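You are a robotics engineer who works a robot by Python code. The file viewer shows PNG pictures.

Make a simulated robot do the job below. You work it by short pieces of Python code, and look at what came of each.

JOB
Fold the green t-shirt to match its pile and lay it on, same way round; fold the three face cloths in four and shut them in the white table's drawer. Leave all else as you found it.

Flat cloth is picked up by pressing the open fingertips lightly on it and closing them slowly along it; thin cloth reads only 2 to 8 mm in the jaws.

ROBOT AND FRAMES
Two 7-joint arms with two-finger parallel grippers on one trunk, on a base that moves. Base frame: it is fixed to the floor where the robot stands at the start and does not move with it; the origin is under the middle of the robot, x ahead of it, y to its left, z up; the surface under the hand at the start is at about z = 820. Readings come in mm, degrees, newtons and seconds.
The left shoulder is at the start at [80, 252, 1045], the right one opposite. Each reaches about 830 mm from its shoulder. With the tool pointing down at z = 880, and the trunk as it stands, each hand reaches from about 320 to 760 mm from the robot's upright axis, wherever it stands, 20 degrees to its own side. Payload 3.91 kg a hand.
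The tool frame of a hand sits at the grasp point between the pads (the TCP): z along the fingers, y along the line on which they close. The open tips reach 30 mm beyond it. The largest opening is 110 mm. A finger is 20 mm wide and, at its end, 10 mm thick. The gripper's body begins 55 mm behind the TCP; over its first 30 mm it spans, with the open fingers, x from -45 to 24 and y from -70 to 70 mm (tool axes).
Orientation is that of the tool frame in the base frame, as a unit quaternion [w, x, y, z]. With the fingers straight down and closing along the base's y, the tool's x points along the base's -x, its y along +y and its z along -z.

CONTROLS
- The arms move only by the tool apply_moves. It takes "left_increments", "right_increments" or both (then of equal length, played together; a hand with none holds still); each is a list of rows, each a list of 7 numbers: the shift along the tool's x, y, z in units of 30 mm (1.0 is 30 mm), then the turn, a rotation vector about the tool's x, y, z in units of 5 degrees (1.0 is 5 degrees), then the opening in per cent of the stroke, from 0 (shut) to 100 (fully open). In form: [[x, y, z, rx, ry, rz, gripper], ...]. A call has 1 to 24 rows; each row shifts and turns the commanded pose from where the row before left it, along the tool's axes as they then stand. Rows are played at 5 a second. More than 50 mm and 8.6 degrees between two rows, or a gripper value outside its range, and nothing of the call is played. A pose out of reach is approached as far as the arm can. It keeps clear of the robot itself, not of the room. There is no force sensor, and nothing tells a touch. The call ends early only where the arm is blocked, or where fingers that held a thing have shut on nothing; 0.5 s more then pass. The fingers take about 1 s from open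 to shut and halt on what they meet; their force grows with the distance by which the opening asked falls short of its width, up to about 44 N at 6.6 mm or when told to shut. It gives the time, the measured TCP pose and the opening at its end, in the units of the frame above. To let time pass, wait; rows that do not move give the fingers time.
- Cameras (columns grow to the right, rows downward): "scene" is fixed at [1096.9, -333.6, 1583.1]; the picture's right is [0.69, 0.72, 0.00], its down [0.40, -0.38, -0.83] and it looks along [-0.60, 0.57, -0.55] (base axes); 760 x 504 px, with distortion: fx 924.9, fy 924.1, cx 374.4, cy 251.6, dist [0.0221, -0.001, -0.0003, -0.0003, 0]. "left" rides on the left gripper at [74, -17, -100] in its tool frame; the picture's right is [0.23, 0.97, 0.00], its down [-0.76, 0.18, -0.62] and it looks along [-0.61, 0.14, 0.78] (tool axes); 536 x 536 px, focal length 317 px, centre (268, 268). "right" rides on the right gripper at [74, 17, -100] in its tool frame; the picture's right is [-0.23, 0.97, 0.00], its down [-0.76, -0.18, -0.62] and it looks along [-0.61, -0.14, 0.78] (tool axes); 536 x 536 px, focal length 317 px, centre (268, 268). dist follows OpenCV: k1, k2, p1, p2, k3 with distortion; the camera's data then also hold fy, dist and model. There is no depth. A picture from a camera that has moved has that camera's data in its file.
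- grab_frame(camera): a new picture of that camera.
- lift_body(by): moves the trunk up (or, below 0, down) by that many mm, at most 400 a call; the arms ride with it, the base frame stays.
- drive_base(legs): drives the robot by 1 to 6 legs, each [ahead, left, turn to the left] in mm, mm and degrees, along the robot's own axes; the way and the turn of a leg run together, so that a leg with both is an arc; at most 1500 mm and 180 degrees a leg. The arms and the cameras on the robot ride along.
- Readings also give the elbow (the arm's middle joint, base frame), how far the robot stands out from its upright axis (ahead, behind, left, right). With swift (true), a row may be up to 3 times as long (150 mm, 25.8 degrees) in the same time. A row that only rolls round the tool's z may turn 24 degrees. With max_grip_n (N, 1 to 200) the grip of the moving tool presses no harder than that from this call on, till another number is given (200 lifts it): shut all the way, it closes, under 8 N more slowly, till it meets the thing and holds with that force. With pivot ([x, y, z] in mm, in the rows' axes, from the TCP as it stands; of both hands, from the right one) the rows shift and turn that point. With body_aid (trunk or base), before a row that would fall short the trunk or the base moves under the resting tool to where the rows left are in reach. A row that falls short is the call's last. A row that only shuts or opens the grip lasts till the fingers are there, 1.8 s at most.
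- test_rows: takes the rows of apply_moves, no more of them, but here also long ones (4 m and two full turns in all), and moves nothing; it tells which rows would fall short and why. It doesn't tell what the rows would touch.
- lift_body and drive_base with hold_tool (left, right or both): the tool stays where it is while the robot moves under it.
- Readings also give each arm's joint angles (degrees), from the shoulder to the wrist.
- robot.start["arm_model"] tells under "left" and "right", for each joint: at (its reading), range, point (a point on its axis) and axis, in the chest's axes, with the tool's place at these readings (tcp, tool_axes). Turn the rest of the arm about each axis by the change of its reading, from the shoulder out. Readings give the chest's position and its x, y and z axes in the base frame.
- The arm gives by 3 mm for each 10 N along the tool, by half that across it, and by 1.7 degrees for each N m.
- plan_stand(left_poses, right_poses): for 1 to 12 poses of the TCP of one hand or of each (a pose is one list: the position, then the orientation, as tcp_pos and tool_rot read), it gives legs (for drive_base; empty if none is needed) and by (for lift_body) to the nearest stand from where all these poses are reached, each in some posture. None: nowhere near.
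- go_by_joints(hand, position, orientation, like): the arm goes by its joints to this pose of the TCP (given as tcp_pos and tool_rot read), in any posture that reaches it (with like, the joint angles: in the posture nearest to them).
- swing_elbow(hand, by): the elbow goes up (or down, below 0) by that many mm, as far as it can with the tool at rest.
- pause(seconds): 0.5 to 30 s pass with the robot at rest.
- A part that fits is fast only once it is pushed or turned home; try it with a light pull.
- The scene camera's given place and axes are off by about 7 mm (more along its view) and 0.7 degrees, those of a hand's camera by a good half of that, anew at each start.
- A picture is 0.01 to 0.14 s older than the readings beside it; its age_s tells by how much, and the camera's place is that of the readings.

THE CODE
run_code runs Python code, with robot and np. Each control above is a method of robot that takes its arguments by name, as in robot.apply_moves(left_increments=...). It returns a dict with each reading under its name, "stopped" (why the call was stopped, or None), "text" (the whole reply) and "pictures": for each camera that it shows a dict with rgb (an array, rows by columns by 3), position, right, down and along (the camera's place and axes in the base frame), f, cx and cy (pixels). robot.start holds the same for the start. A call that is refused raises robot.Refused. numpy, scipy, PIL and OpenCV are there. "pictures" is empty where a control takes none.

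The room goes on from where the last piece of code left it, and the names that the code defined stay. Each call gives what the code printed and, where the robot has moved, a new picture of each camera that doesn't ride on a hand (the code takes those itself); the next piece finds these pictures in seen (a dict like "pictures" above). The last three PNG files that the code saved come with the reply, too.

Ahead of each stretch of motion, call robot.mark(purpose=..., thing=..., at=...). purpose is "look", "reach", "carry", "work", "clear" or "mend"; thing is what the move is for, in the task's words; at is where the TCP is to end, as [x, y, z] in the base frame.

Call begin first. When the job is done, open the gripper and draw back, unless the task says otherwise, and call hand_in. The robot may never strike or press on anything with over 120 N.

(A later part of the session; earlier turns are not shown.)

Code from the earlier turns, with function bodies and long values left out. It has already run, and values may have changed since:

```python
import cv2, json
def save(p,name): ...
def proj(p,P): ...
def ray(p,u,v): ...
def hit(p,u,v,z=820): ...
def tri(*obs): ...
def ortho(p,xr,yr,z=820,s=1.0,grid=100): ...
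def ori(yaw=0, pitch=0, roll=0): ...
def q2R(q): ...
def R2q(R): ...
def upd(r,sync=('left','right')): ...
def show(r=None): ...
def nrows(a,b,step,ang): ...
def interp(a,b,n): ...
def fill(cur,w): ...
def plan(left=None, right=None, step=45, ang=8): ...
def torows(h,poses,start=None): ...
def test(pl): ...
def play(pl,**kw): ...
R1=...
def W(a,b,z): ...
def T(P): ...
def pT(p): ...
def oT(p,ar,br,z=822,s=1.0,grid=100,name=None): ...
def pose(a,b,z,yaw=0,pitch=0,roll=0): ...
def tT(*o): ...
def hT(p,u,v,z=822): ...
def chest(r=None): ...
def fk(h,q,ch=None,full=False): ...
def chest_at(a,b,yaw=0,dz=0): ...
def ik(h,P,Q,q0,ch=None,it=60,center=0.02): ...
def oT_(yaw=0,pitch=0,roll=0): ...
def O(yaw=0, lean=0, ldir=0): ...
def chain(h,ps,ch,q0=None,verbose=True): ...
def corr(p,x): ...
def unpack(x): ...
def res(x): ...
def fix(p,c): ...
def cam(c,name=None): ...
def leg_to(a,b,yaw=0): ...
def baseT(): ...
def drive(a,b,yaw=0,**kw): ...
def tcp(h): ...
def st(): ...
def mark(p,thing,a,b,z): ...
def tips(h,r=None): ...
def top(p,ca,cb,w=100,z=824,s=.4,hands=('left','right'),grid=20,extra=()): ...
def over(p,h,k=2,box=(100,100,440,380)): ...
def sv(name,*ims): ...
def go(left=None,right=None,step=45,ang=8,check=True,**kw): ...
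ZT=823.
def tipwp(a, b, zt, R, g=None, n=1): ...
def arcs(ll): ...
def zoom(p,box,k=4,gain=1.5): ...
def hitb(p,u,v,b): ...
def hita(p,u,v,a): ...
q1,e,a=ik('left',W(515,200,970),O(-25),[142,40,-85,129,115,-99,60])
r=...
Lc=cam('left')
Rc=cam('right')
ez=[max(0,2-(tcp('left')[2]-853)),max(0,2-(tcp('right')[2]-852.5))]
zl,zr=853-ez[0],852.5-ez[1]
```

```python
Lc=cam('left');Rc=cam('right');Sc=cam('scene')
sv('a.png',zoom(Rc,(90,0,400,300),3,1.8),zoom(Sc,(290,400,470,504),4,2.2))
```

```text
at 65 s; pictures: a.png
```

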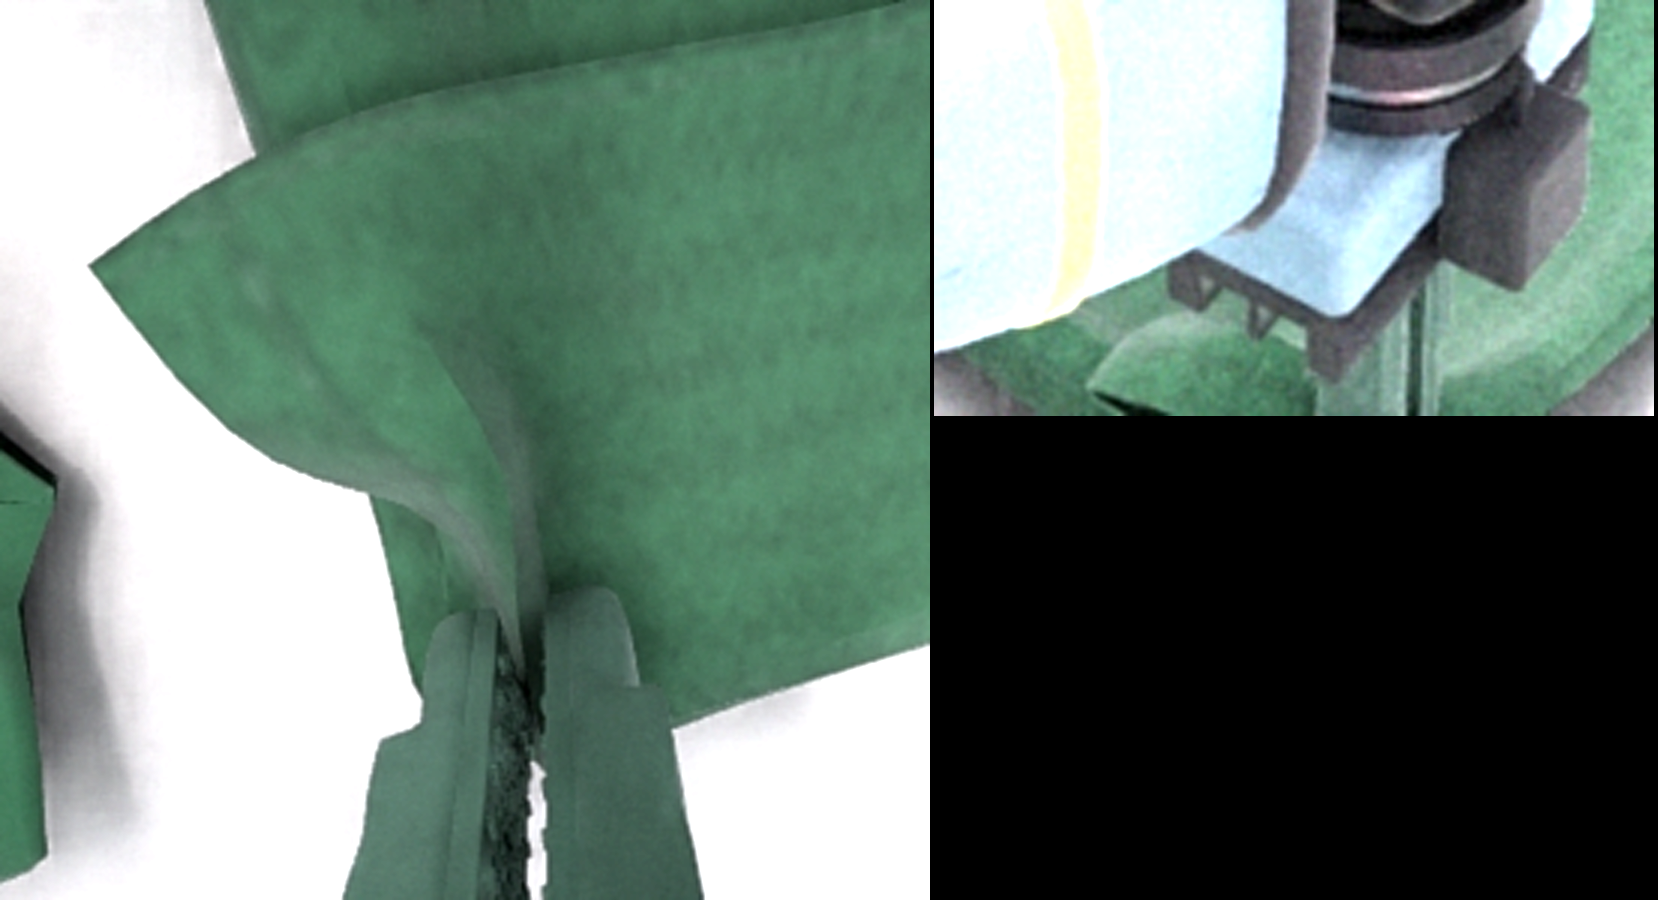

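```python
mark('mend','green t-shirt',689,-72,853)
go(right=[(W(689,-52,866),None,0,2),(W(689,-72,866),None,44,4)])
Rc=cam('right')
sv('a.png',zoom(Rc,(90,0,400,300),2,1.8),top(Rc,688,-71,z=826))
```

```text
right err [ 0.1 -0.7  0.2] ang 0.2 grip 48.0
at 66 s; pictures: scene, a.png
```

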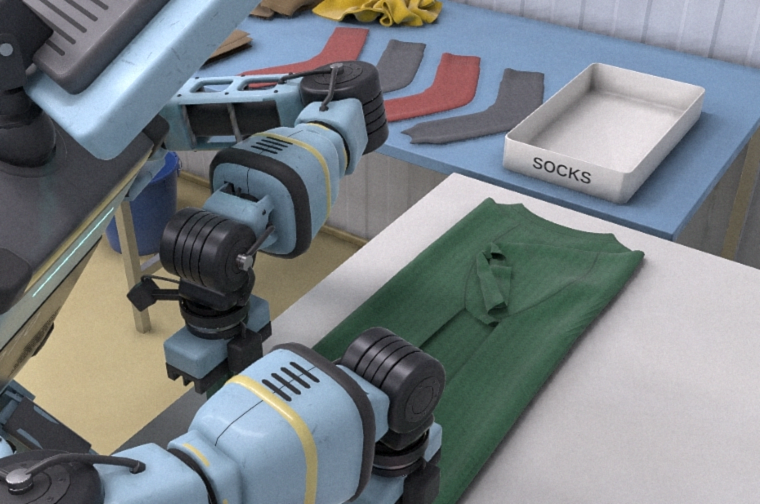

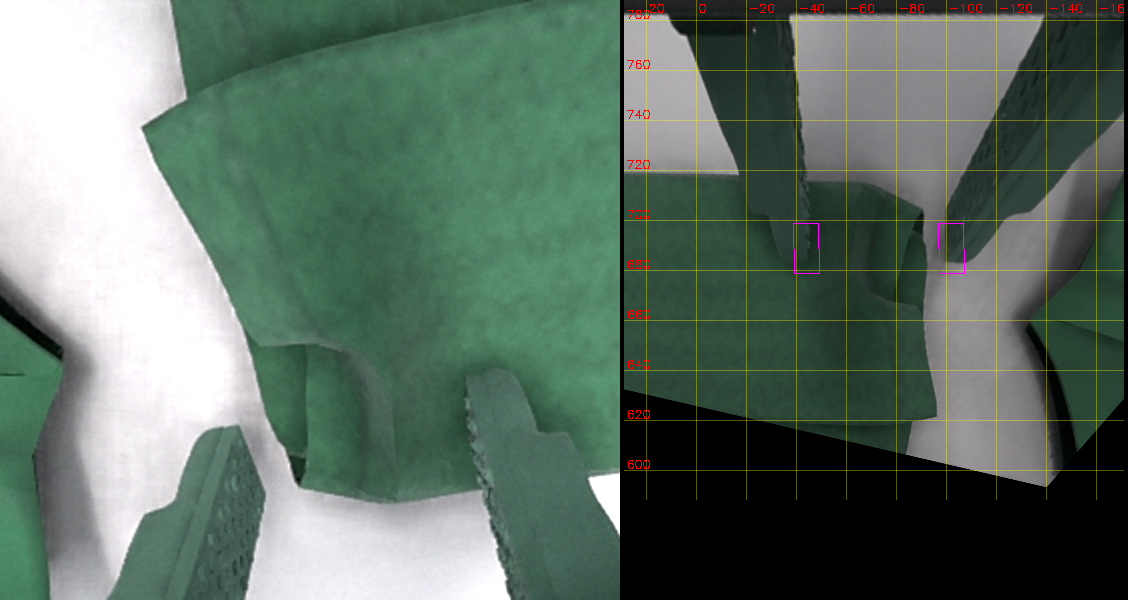

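```python
go(right=[(W(686,-65,858),O(0,2,90),None,1),(W(686,-64,851),None,None,2)]); print(tcp('right'))
go(right=[(W(686,-48,851),None,0,8),(None,None,0,2),(W(688,-48,900),O(0),0,3)])
Rc=cam('right');Sc=cam('scene')
sv('a.png',zoom(Rc,(90,0,400,300),2,1.8),zoom(Sc,(290,400,470,504),4,2.2))
```

```text
right err [ 0.1 -1.   2.3] ang 0.4 grip 48.0
[685.9 -65.  853.3]
right err [-0.  -0.7  0. ] ang 0.4 grip 7.8
at 71 s; pictures: scene, a.png
```

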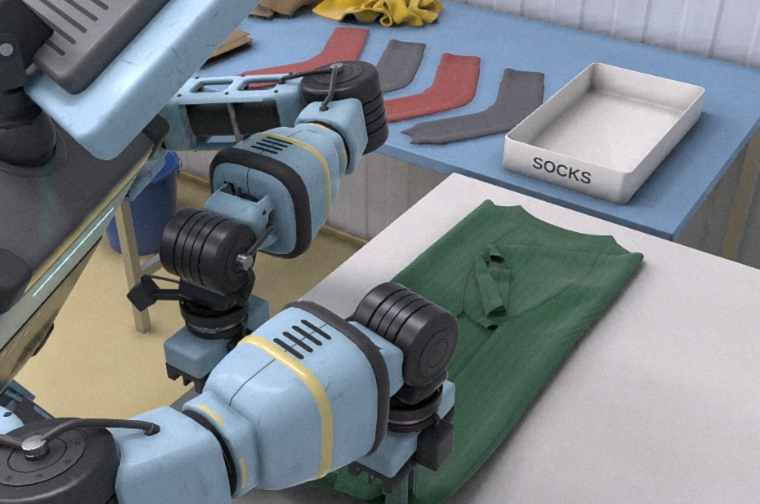

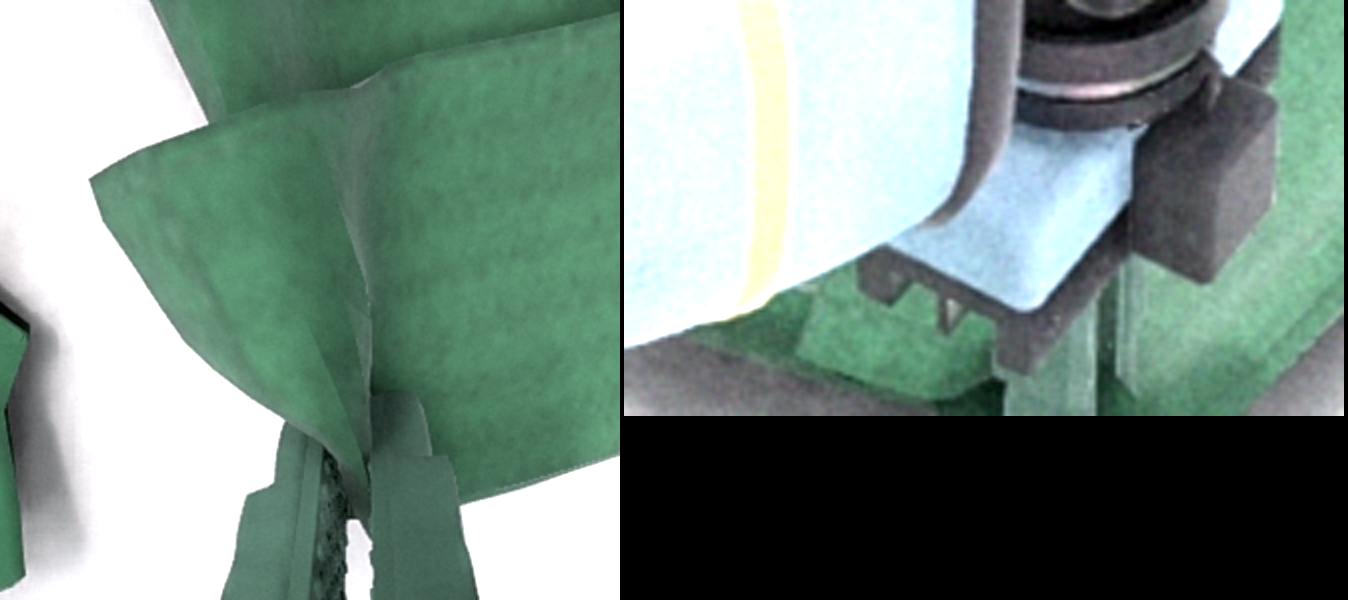

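```python
mark('work','green t-shirt',465,470,868)
go(left=[(W(462,-10,1075),None,0)],right=[(W(689,-10,1075),None,0)],step=30)
Sc=cam('scene'); oT(Sc,(300,900),(-200,700),z=827,name='o_s.png')
```

```text
6 rows; left hand would fall short: row 5, 6 (row 5: the arm would meet the robot's body; short by 21.0 mm and 0.0 degrees; the last pose is in reach with the trunk moved by 50.0 mm; with body_aid the robot looks for a place from which the rows are in reach)
Traceback (most recent call last):
  File "code39", line 3, in <module>
    go(left=[(W(462,-10,1075),None,0)],right=[(W(689,-10,1075),None,0)],step=30)
    ~~^^^^^^^^^^^^^^^^^^^^^^^^^^^^^^^^^^^^^^^^^^^^^^^^^^^^^^^^^^^^^^^^^^^^^^^^^^
  File "code15", line 12, in go
    print(len(list(pl.values())[0]),'rows;',t['text']); raise RuntimeError('not in reach')
                                                        ^^^^^^^^^^^^^^^^^^^^^^^^^^^^^^^^^^
RuntimeError: not in reach
at 71 s; pictures: scene
```

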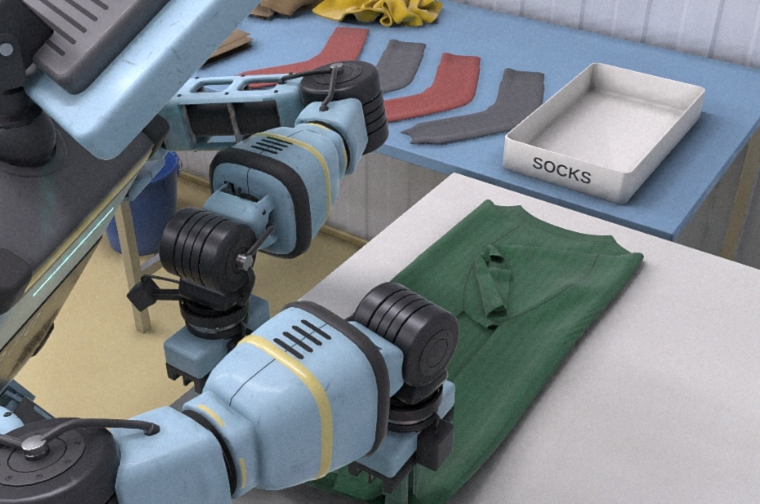

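```python
for b,z,ln in[(-10,1020,0),(20,1040,0),(20,1060,0),(0,1060,8),(0,1075,12)]:
    print(b,z,ln); t=test(plan(left=[(W(462,b,z),O(0,ln,180),0)],right=[(W(689,b,z),None,0)],step=30))
```

```text
-10 1020 0
every row is in reach
20 1040 0
left hand would fall short: row 6 (row 6: the arm would meet the robot's body; short by 3.0 mm and 0.0 degrees; the last pose is in reach with the trunk moved by 50.0 mm; with body_aid the robot looks for a place from which the rows are in reach)
20 1060 0
left hand would fall short: row 6 (row 6: the arm would meet the robot's body; short by 29.0 mm and 0.0 degrees; the last pose is in reach with the trunk moved by 50.0 mm; with body_aid the robot looks for a place from which the rows are in reach)
0 1060 8
every row is in reach
0 1075 12
every row is in reach
at 71 s; pictures: scene
```

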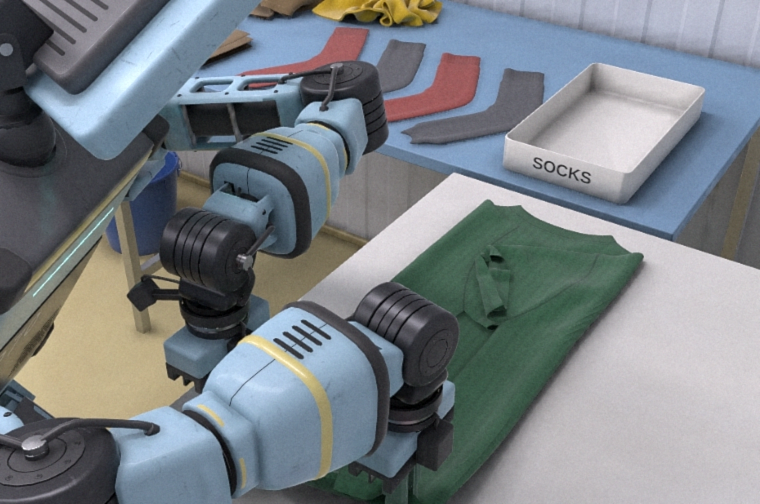

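```python
go(left=[tipwp(462,-5,1025,O(0,8,180),0)],right=[tipwp(689,-5,1025,O(0),0)],step=30); st()
Sc=cam('scene'); oT(Sc,(300,900),(-200,700),z=827,name='o_s.png')
```

```text
left err [-0.3 -0.6  0.1] ang 0.3 grip 8.1
right err [ 0.   0.4 -0.5] ang 0.4 grip 7.8
left [ 465.8   -5.5 1054.8] grip 8.1 J [145.0, 10.0, -79.0, 98.0, 122.0, -103.0, 74.0] elb [ 374.  272. 1175.]
right [ 689.1   -4.6 1054.5] grip 7.8 J [147.0, 15.0, -93.0, 67.0, -70.0, 101.0, -106.0] elb [ 576. -283. 1174.]
base (array([ 110.3, -127.4]), 20.5) t 72.6 trunk [-306.0, 208.0]
at 73 s; pictures: scene, o_s.png
```

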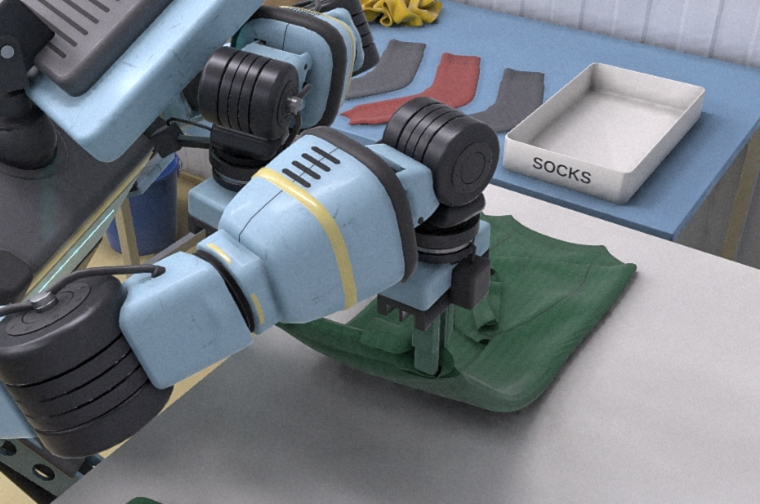

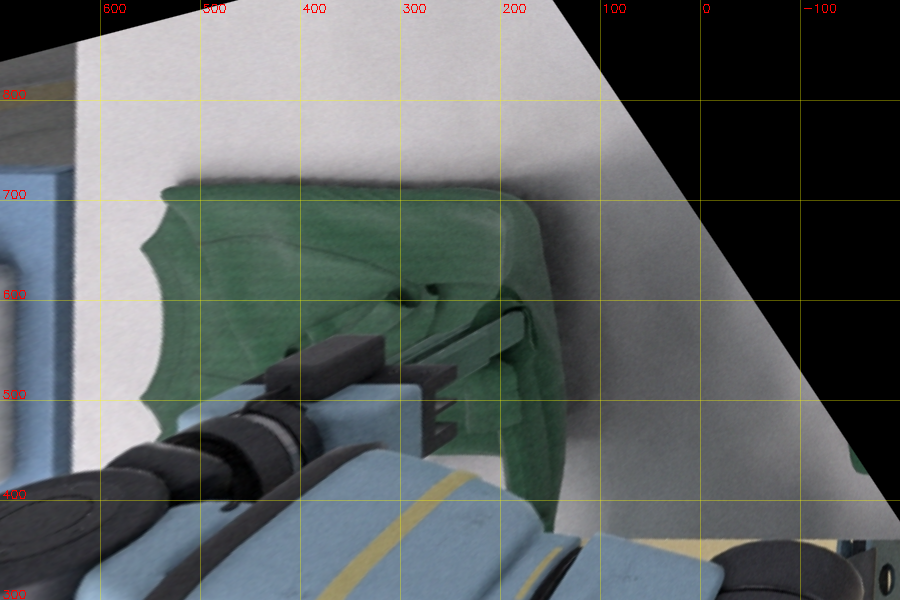

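```python
def ride(da,db,**kw):
    (a,b),hd=baseT(); return drive(a+da,b+db,hd,**kw)
ride(12,388); st()
bl=tcp('left')[1]
go(left=[tipwp(468,425,ZT+150,O(0,4,180),0),tipwp(467,455,ZT+90,O(0),0),tipwp(466,470,ZT+45,O(0),0),tipwp(466,474,ZT+24,O(0),0,2)],
   right=[tipwp(696,425,ZT+150,O(0),0),tipwp(694,455,ZT+90,O(0),0),tipwp(692,470,ZT+45,O(0),0),tipwp(692,474,ZT+24,O(0),0,2)],step=35); st()
Sc=cam('scene'); oT(Sc,(300,900),(0,700),z=830,name='o_s.png')
Lc=cam('left');Rc=cam('right')
sv('a.png',top(Lc,480,490,z=827),top(Rc,690,490,z=827))
sv('b.png',zoom(Lc,(0,0,536,380),1,1.5),zoom(Rc,(0,0,536,380),1,1.5))
```

```text
drive stopped None base (array([122.2, 262.6]), 20.3)
left [ 478.9  384.6 1055.2] grip 8.1 J [145.0, 10.0, -79.0, 98.0, 122.0, -103.0, 74.0] elb [ 388.  663. 1175.]
right [ 701.9  385.5 1054.6] grip 7.8 J [147.0, 15.0, -93.0, 67.0, -70.0, 101.0, -106.0] elb [ 589.  107. 1174.]
base (array([122.2, 262.6]), 20.3) t 76.8 trunk [-306.0, 208.0]
left err [ 0.1  0.8 -0.5] ang 0.2 grip 8.1
right err [-0.7  0.5  0.1] ang 0.2 grip 7.8
left [466.3 474.8 876.5] grip 8.1 J [129.0, 29.0, -92.0, 123.0, 95.0, -88.0, 74.0] elb [ 350.  760. 1075.]
right [691.4 474.6 877.1] grip 7.8 J [130.0, 3.0, -99.0, 61.0, -80.0, 86.0, -103.0] elb [ 593.  182. 1082.]
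base (array([122.2, 262.9]), 20.3) t 79.4 trunk [-306.0, 208.0]
at 80 s; pictures: scene, o_s.png, a.png, b.png
```

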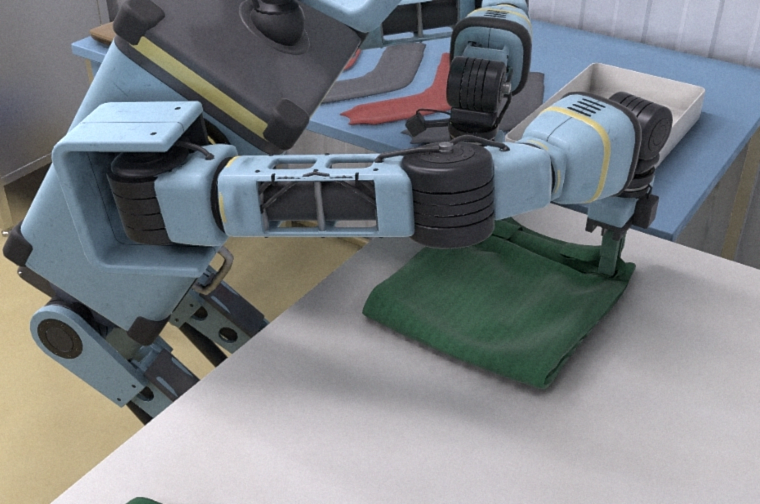

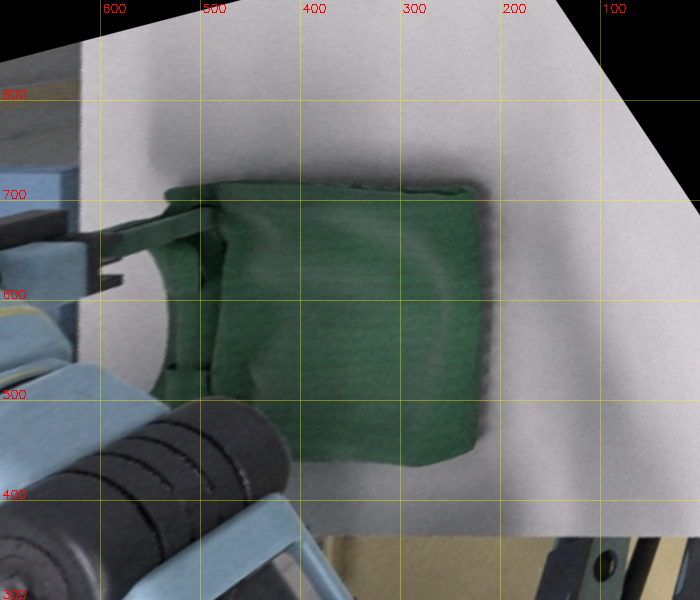

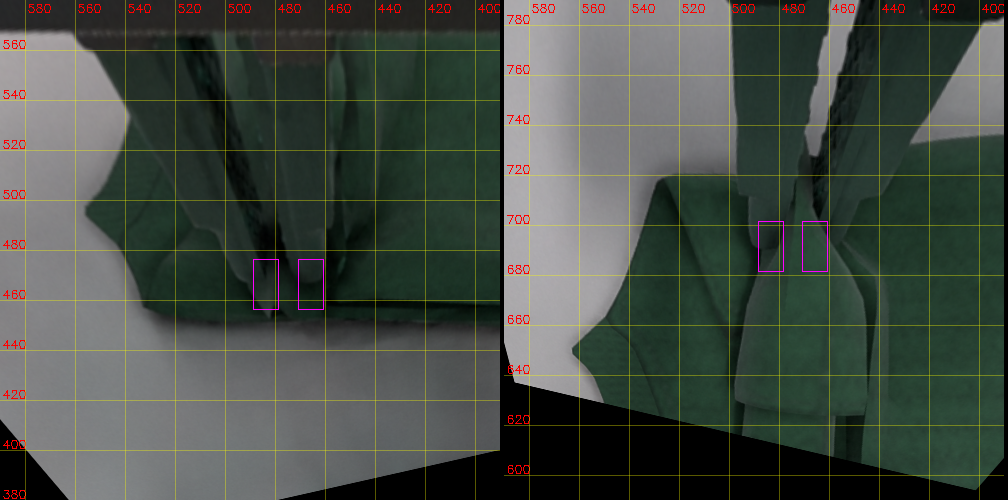

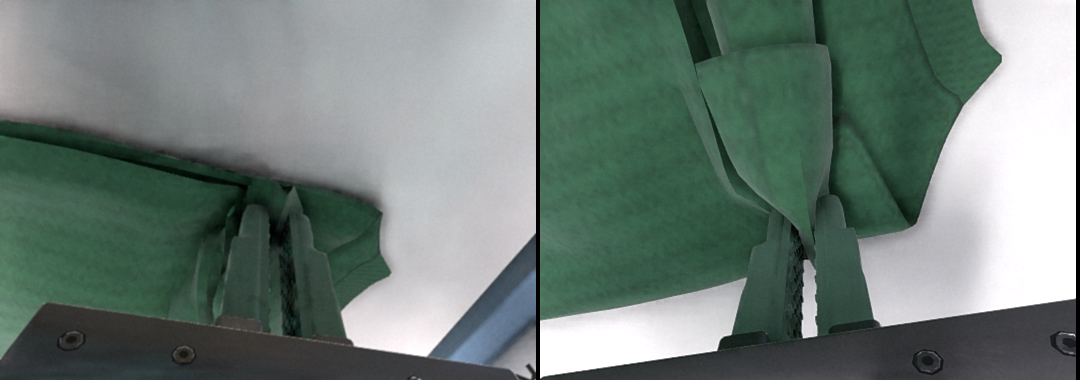

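```python
R1f=fix(R1,'right')
def drawT(p,lines,box,k=4,gain=1.6):
    im=zoom(p,box,k,gain).copy()
    for L,c in lines:
        uv=proj(p,np.array([W(*x) for x in L]))[0]; uv=(uv-box[:2]+.5)*k-.5
        cv2.polylines(im,[uv.round().astype(np.int32)],False,c,1)
    return im
lines=[([(712,b,823),(712,b,843)],(255,0,0)) for b in(200,220,240,260)]+[([(712,190,z),(712,540,z)],(255,255,0)) for z in(823,843)]+[([(440,210,823),(712,210,823)],(0,255,255))]
sv('a.png',drawT(Sc,lines,np.array((350,200,660,410)),4))
sv('b.png',top(R1f,600,-310,w=220,s=.5,z=843,grid=50,hands=()))
```

```text
at 80 s; pictures: a.png, b.png
```

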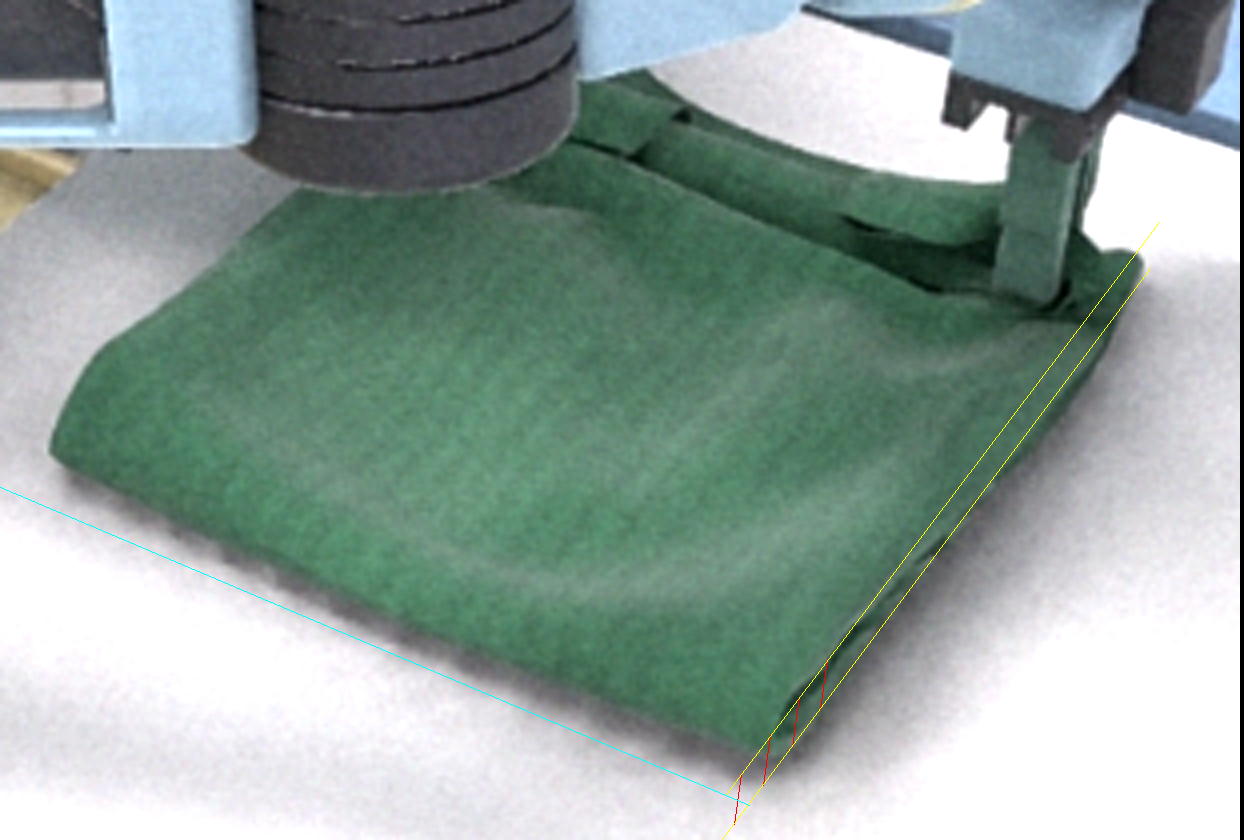

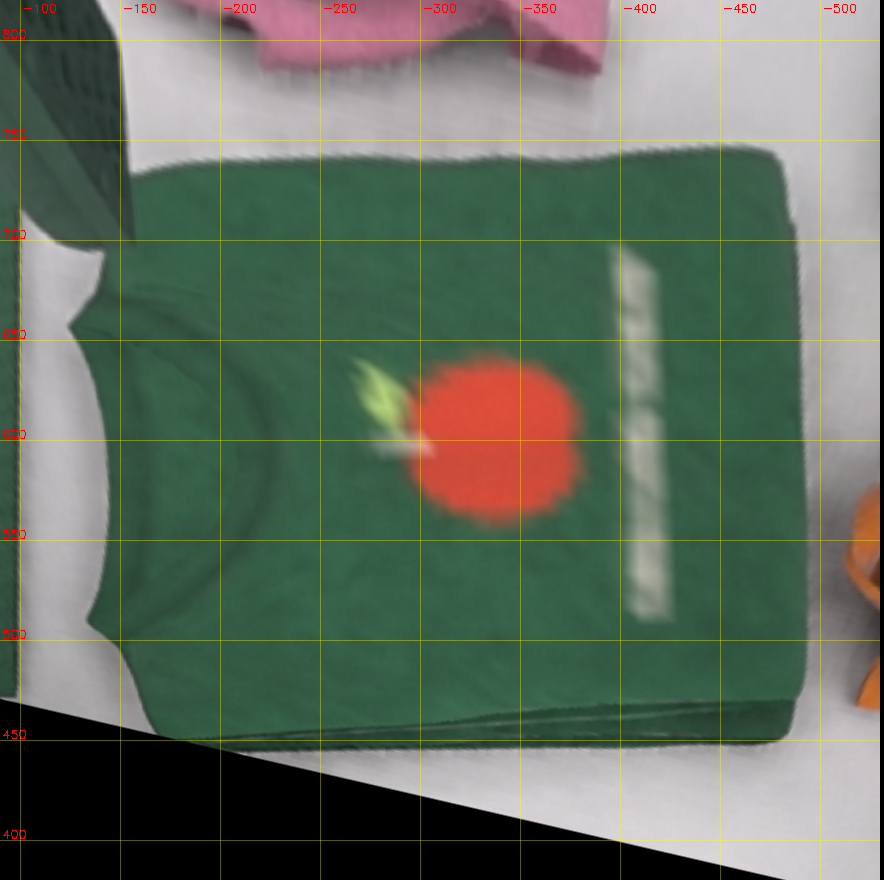

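```python
mark('clear','green t-shirt',466,545,900)
go(left=[tipwp(464,474,ZT+20,O(0),32,4),tipwp(464,480,ZT+14,O(0),32,1),tipwp(464,550,ZT+15,O(0,10,90),32,4),tipwp(464,548,ZT+55,O(0,10,90),40,2)],
   right=[tipwp(690,474,ZT+20,O(0),32,4),tipwp(690,480,ZT+14,O(0),32,1),tipwp(690,550,ZT+15,O(0,10,90),32,4),tipwp(690,548,ZT+55,O(0,10,90),40,2)]); st()
Sc=cam('scene'); sv('c.png',zoom(Sc,(350,180,680,410),4,1.6))
Lc=cam('left');Rc=cam('right')
sv('a.png',top(Lc,480,500,z=827),top(Rc,690,500,z=827))
sv('b.png',zoom(Lc,(0,0,536,380),1,1.5),zoom(Rc,(0,0,536,380),1,1.5))
```

```text
left err [-0.1  0.4 -0.3] ang 0.1 grip 44.1
right err [-0.7  0.9  0.1] ang 0.1 grip 43.8
left [464.  543.2 907.2] grip 44.1 J [134.0, 35.0, -93.0, 124.0, 96.0, -97.0, 68.0] elb [ 320.  784. 1101.]
right [689.5 543.9 907.6] grip 43.8 J [130.0, -5.0, -94.0, 47.0, -79.0, 82.0, -108.0] elb [ 570.  227. 1084.]
base (array([122.2, 262.9]), 20.3) t 82.6 trunk [-306.0, 208.0]
at 83 s; pictures: scene, c.png, a.png, b.png
```

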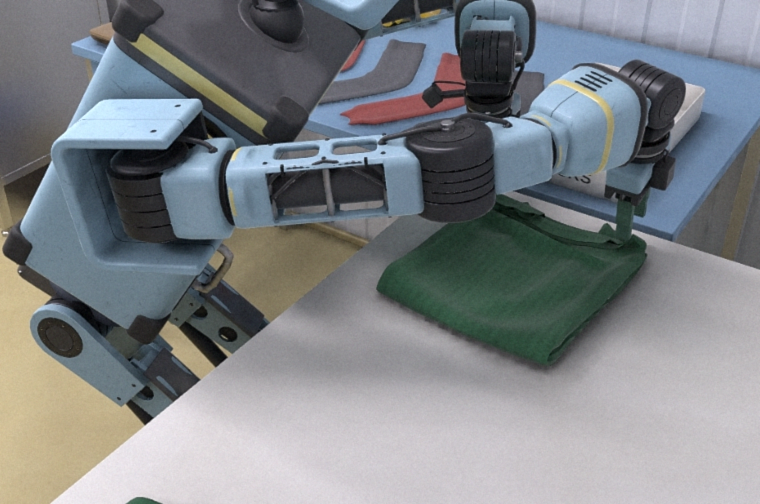

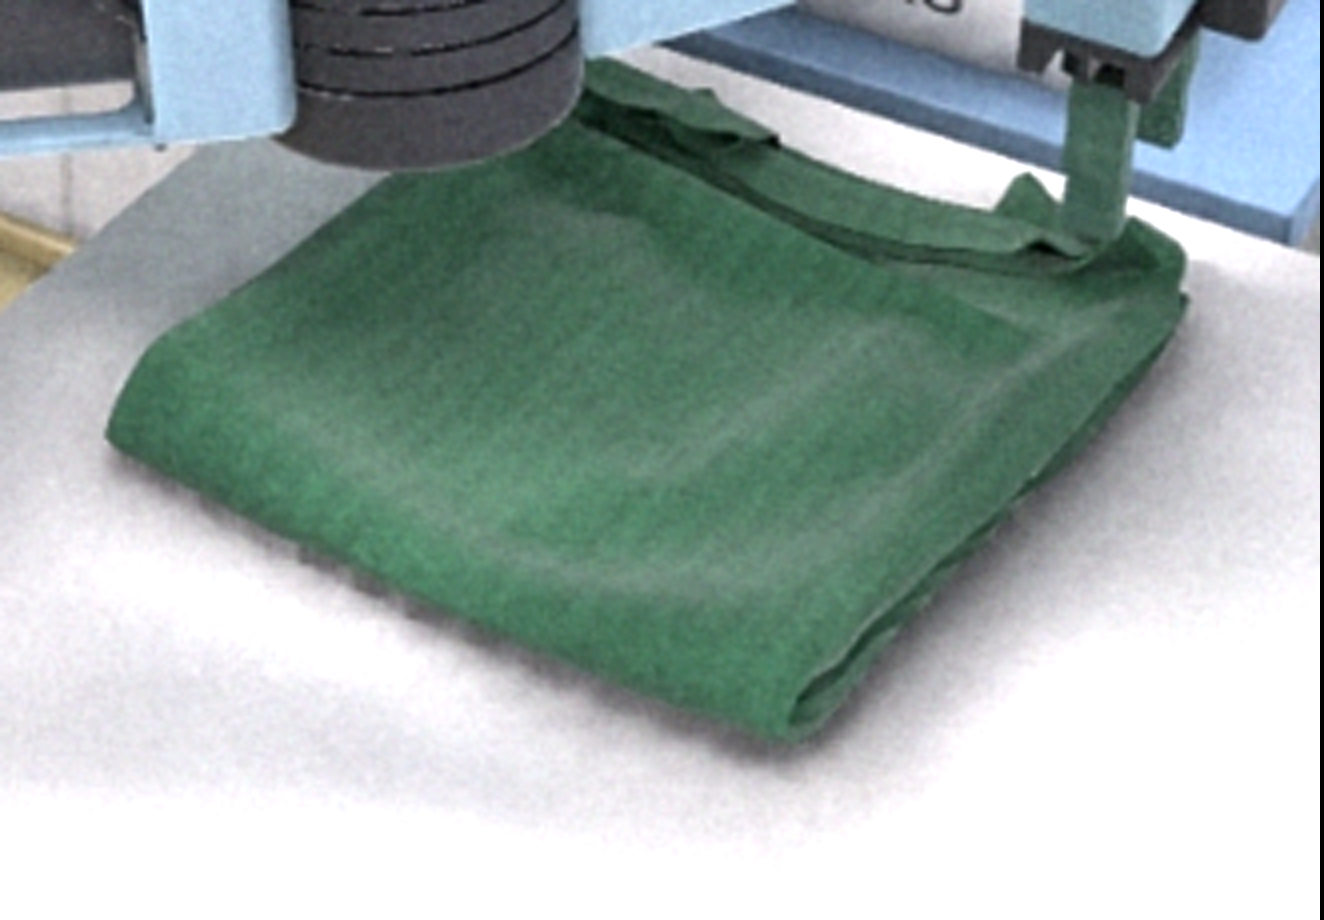

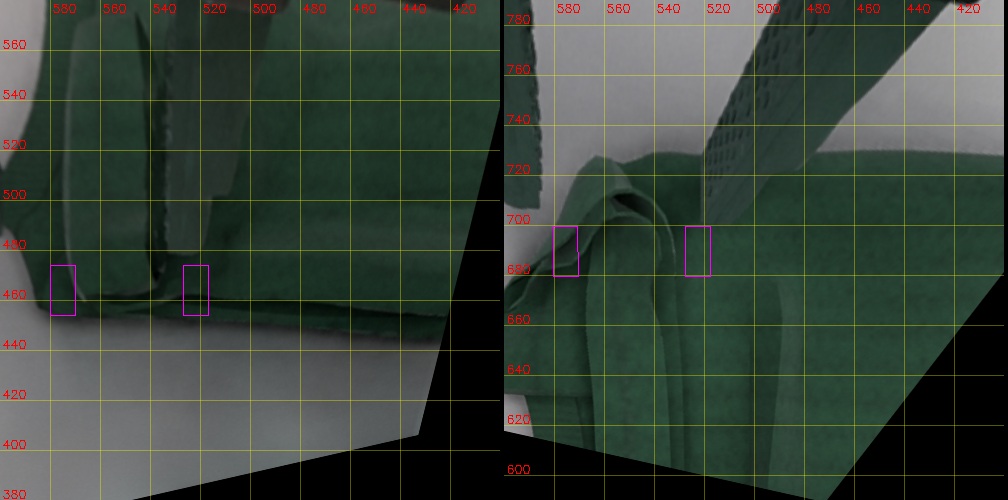

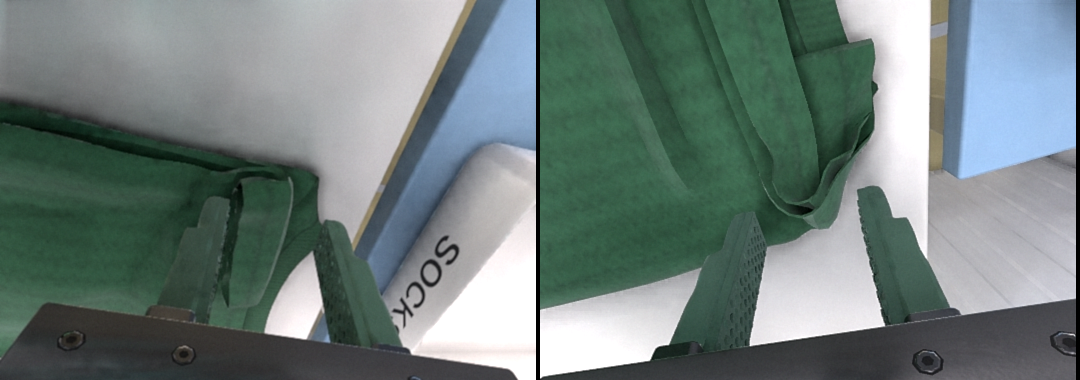

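```python
sv('a.png',zoom(Lc,(150,120,400,350),3,2.2),zoom(Rc,(130,0,380,260),3,2.2))
sv('b.png',zoom(Sc,(480,180,670,290),7,1.9))
sv('c.png',np.clip(top(Sc,580,430,w=200,s=.5,z=833,grid=50,hands=())*1.5,0,255).astype(np.uint8))
```

```text
at 83 s; pictures: a.png, b.png, c.png
```

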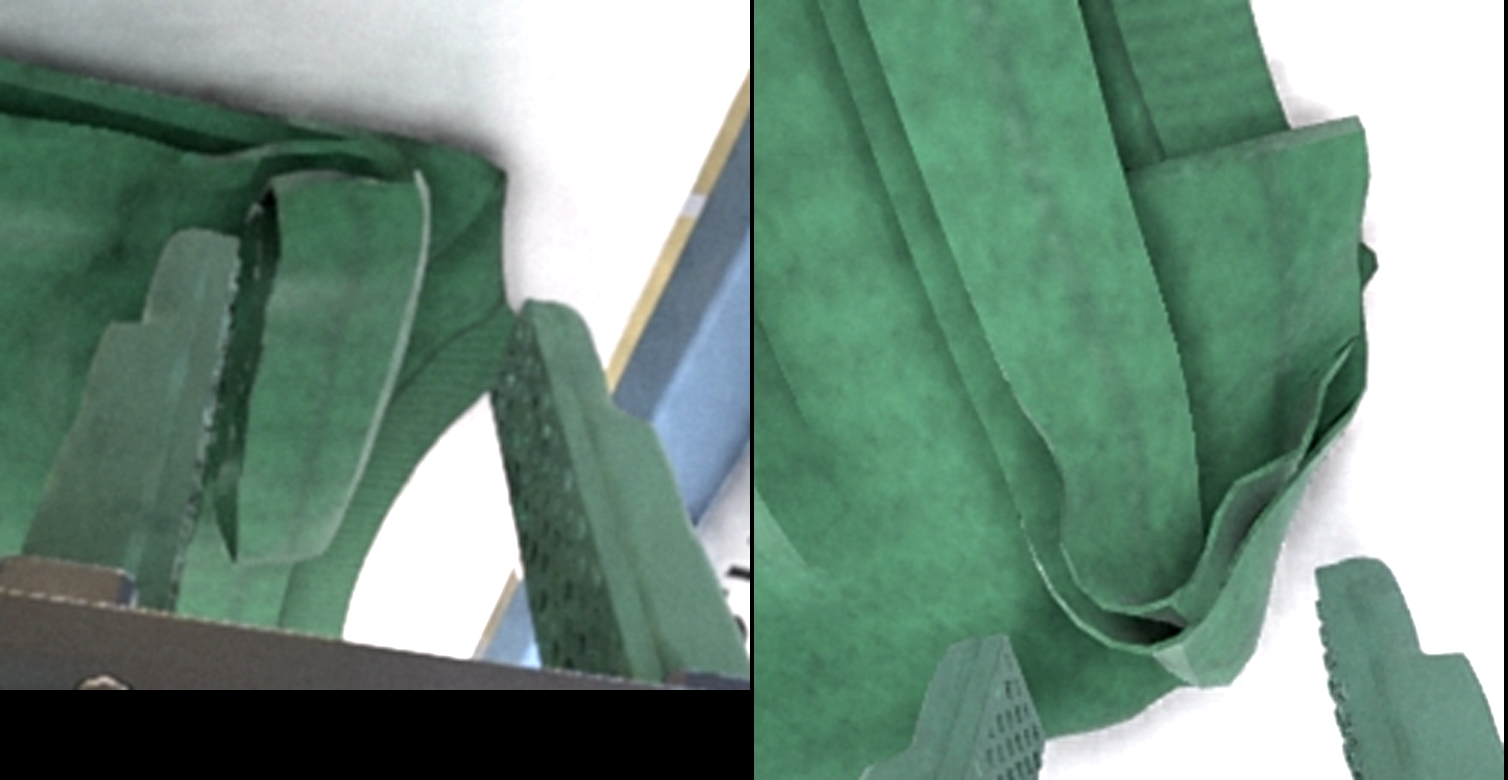

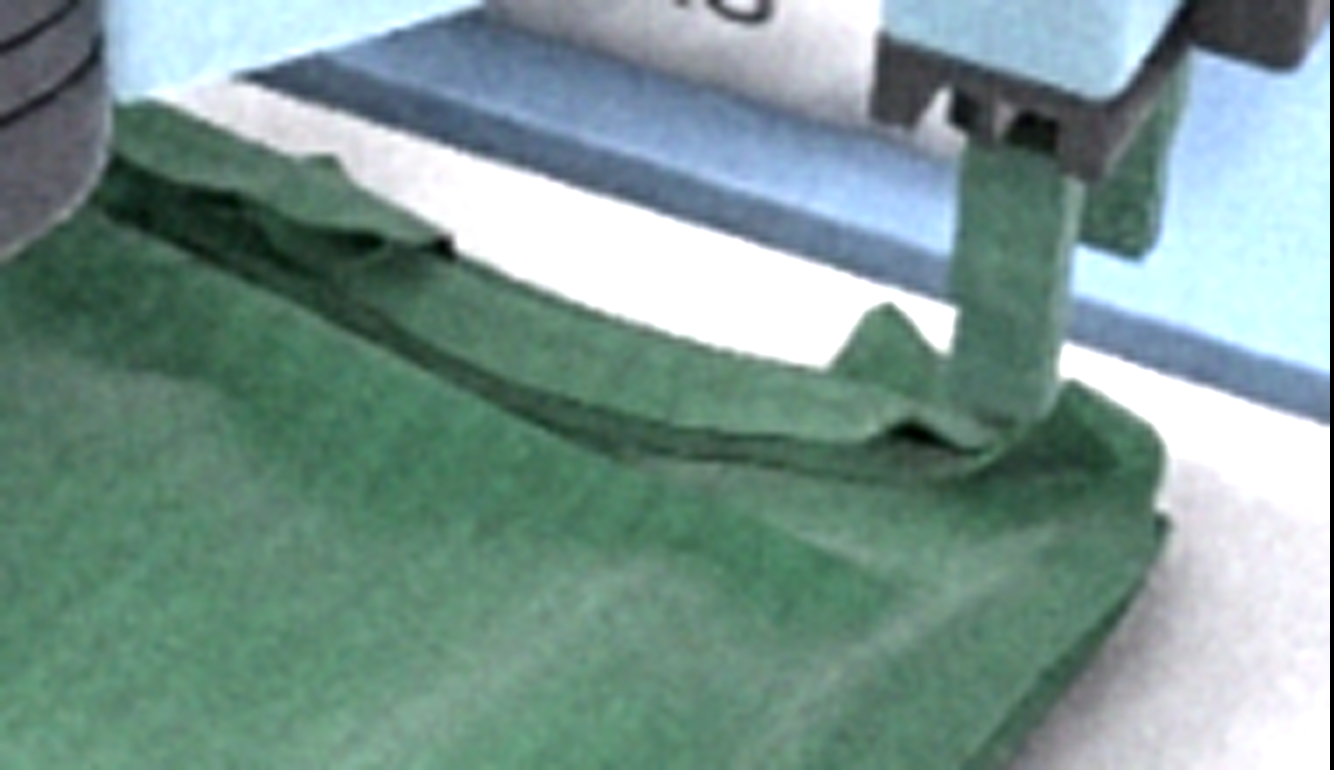

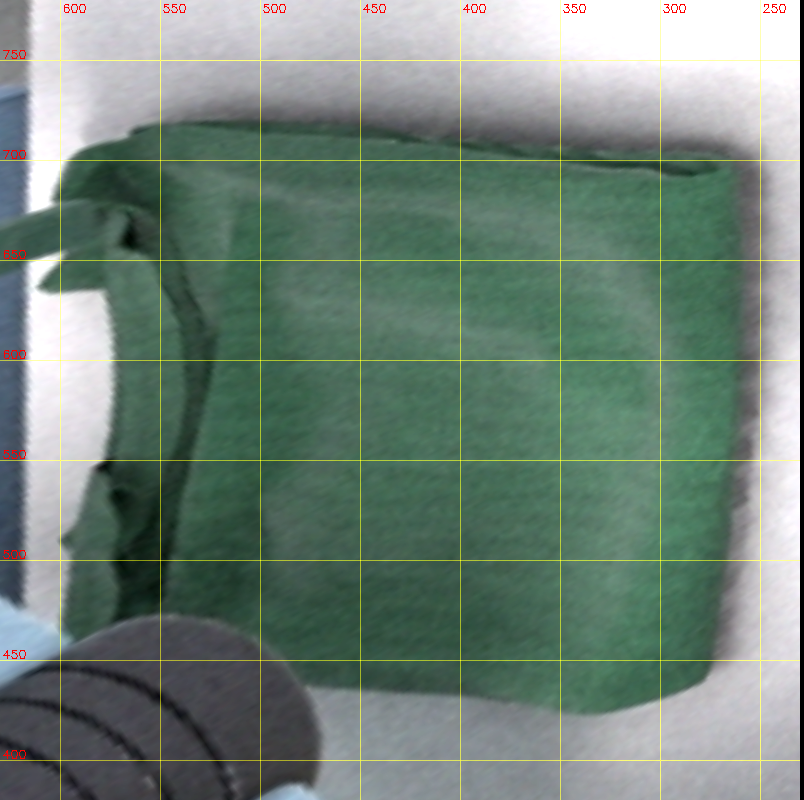

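```python
Lw=[(W(464,500,935),O(0,5,90),45),(W(462,296,935),O(0),45),(W(462,296,900),O(0),45)]
Rw=[(W(686,500,935),O(0,5,90),45),(W(680,285,935),O(0),45),(W(680,285,900),O(0),45)]
t=test(plan(Lw+[(W(462,300,858),O(0),45),(W(462,320,858),O(0),0),(W(470,380,1000),O(0),0)],Rw+[(W(680,285,858),O(0),45),(W(680,305,858),O(0),0),(W(688,370,1000),O(0),0)]))
```

```text
every row is in reach
at 83 s; pictures: scene
```

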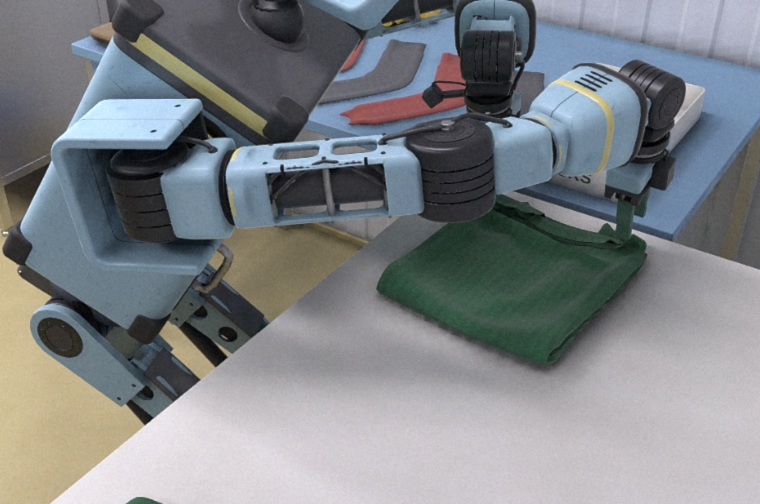

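```python
mark('reach','green t-shirt',462,296,860)
go(Lw,Rw); st()
Lc=cam('left');Rc=cam('right')
sv('a.png',np.clip(top(Lc,470,296,z=836)*1.5,0,255).astype(np.uint8),np.clip(top(Rc,680,285,z=836)*1.5,0,255).astype(np.uint8))
sv('b.png',zoom(Lc,(0,0,536,380),1,1.5),zoom(Rc,(0,0,536,380),1,1.5))
```

```text
left err [ 0.1  0.7 -0.2] ang 0.1 grip 48.9
right err [-0.1  1.1  0.1] ang 0.2 grip 49.8
left [462.2 296.7 899.8] grip 48.9 J [135.0, -2.0, -90.0, 108.0, 101.0, -86.0, 90.0] elb [ 430.  603. 1107.]
right [680.2 286.1 900.1] grip 49.8 J [137.0, 37.0, -100.0, 100.0, -80.0, 86.0, -98.0] elb [ 607.  -14. 1103.]
base (array([122.3, 262.9]), 20.3) t 85.3 trunk [-306.0, 208.0]
at 85 s; pictures: scene, a.png, b.png
```

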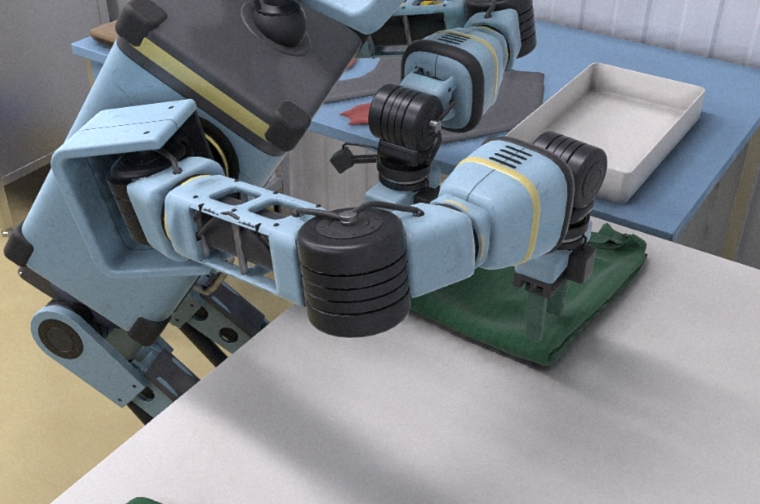

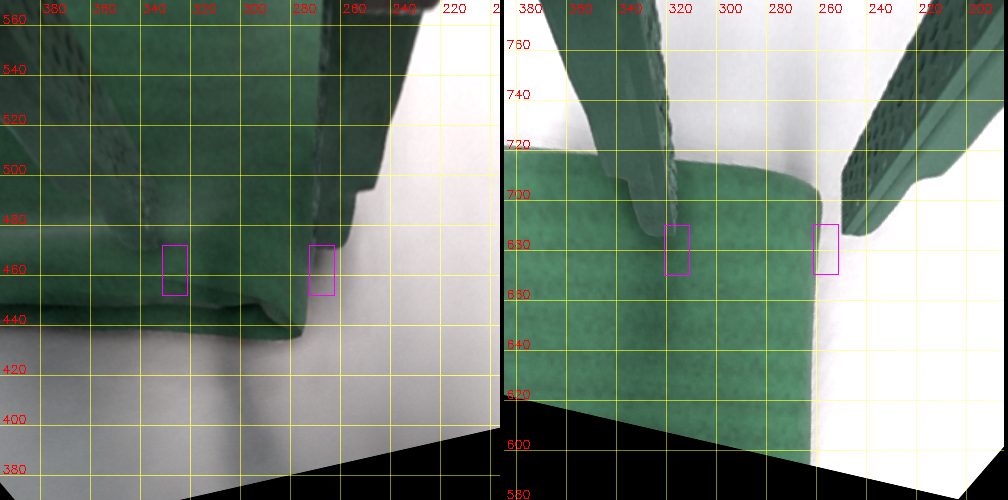

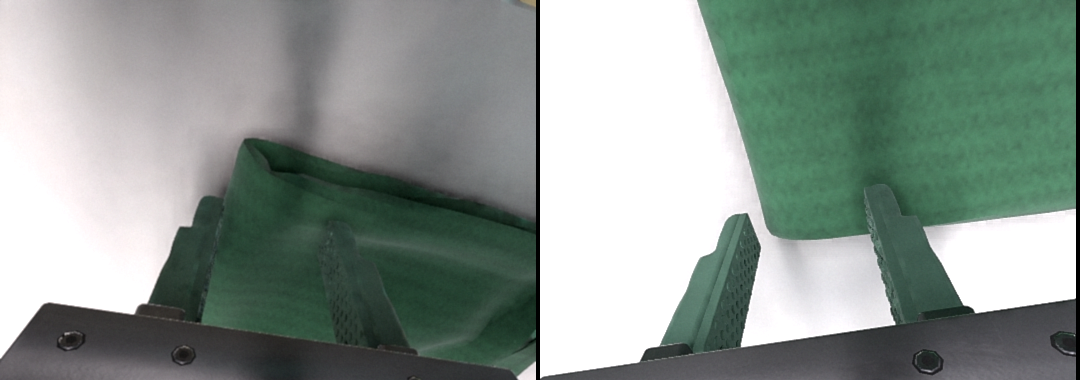

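```python
go(left=[(W(466,287,862),O(0,4,90),None,3)],right=[(W(684,276,862),O(0,4,90),None,3)])
go(left=[(W(466,287,856),None,None,2)],right=[(W(684,276,856),None,None,2)])
print(tcp('left'),tcp('right'))
sv('b.png',zoom(cam('left'),(100,50,436,330),2,1.5),zoom(cam('right'),(100,50,436,330),2,1.5))
```

```text
left err [-0.3  0.5  0.1] ang 0.2 grip 49.2
right err [-0.5  0.4  0.2] ang 0.2 grip 49.8
left err [-0.9  0.5  1.2] ang 0.2 grip 49.2
right err [-0.7  1.2  1.8] ang 0.3 grip 49.8
[465.2 287.7 857.2] [683.6 277.3 857.8]
at 87 s; pictures: scene, b.png
```

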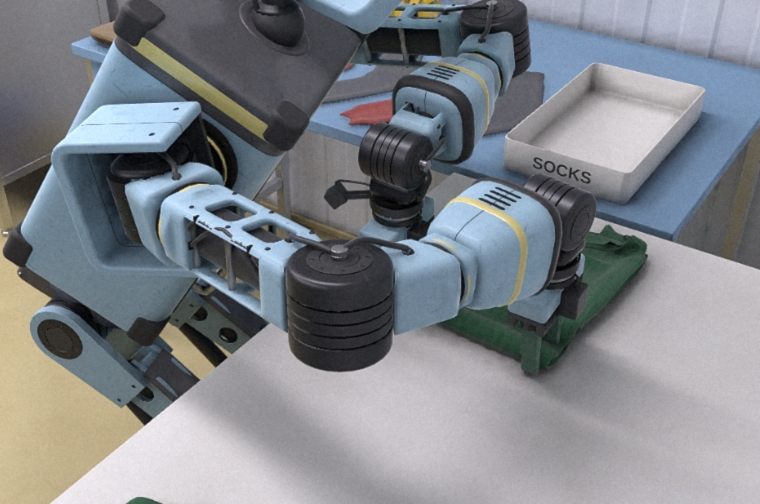

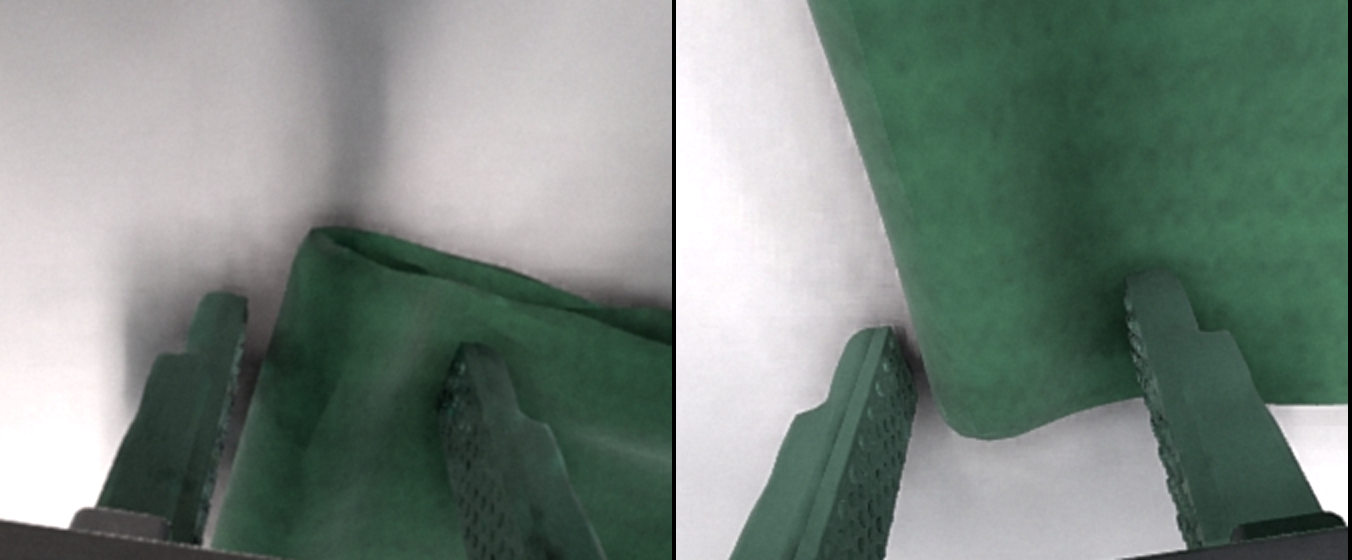

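```python
mark('carry','green t-shirt',715,-475,890)
go(left=[(W(466,304,856),None,0,8),(None,None,0,2),(W(467,325,935),O(0),0,4)],right=[(W(684,293,856),None,0,8),(None,None,0,2),(W(686,316,935),O(0),0,4)])
sv('b.png',zoom(cam('left'),(100,0,436,330),2,1.5),zoom(cam('right'),(100,0,436,330),2,1.5))
```

```text
left err [-0.2  0.7  0.2] ang 0.3 grip 7.2
right err [-0.6  0.2  0.9] ang 0.3 grip 7.8
at 92 s; pictures: scene, b.png
```

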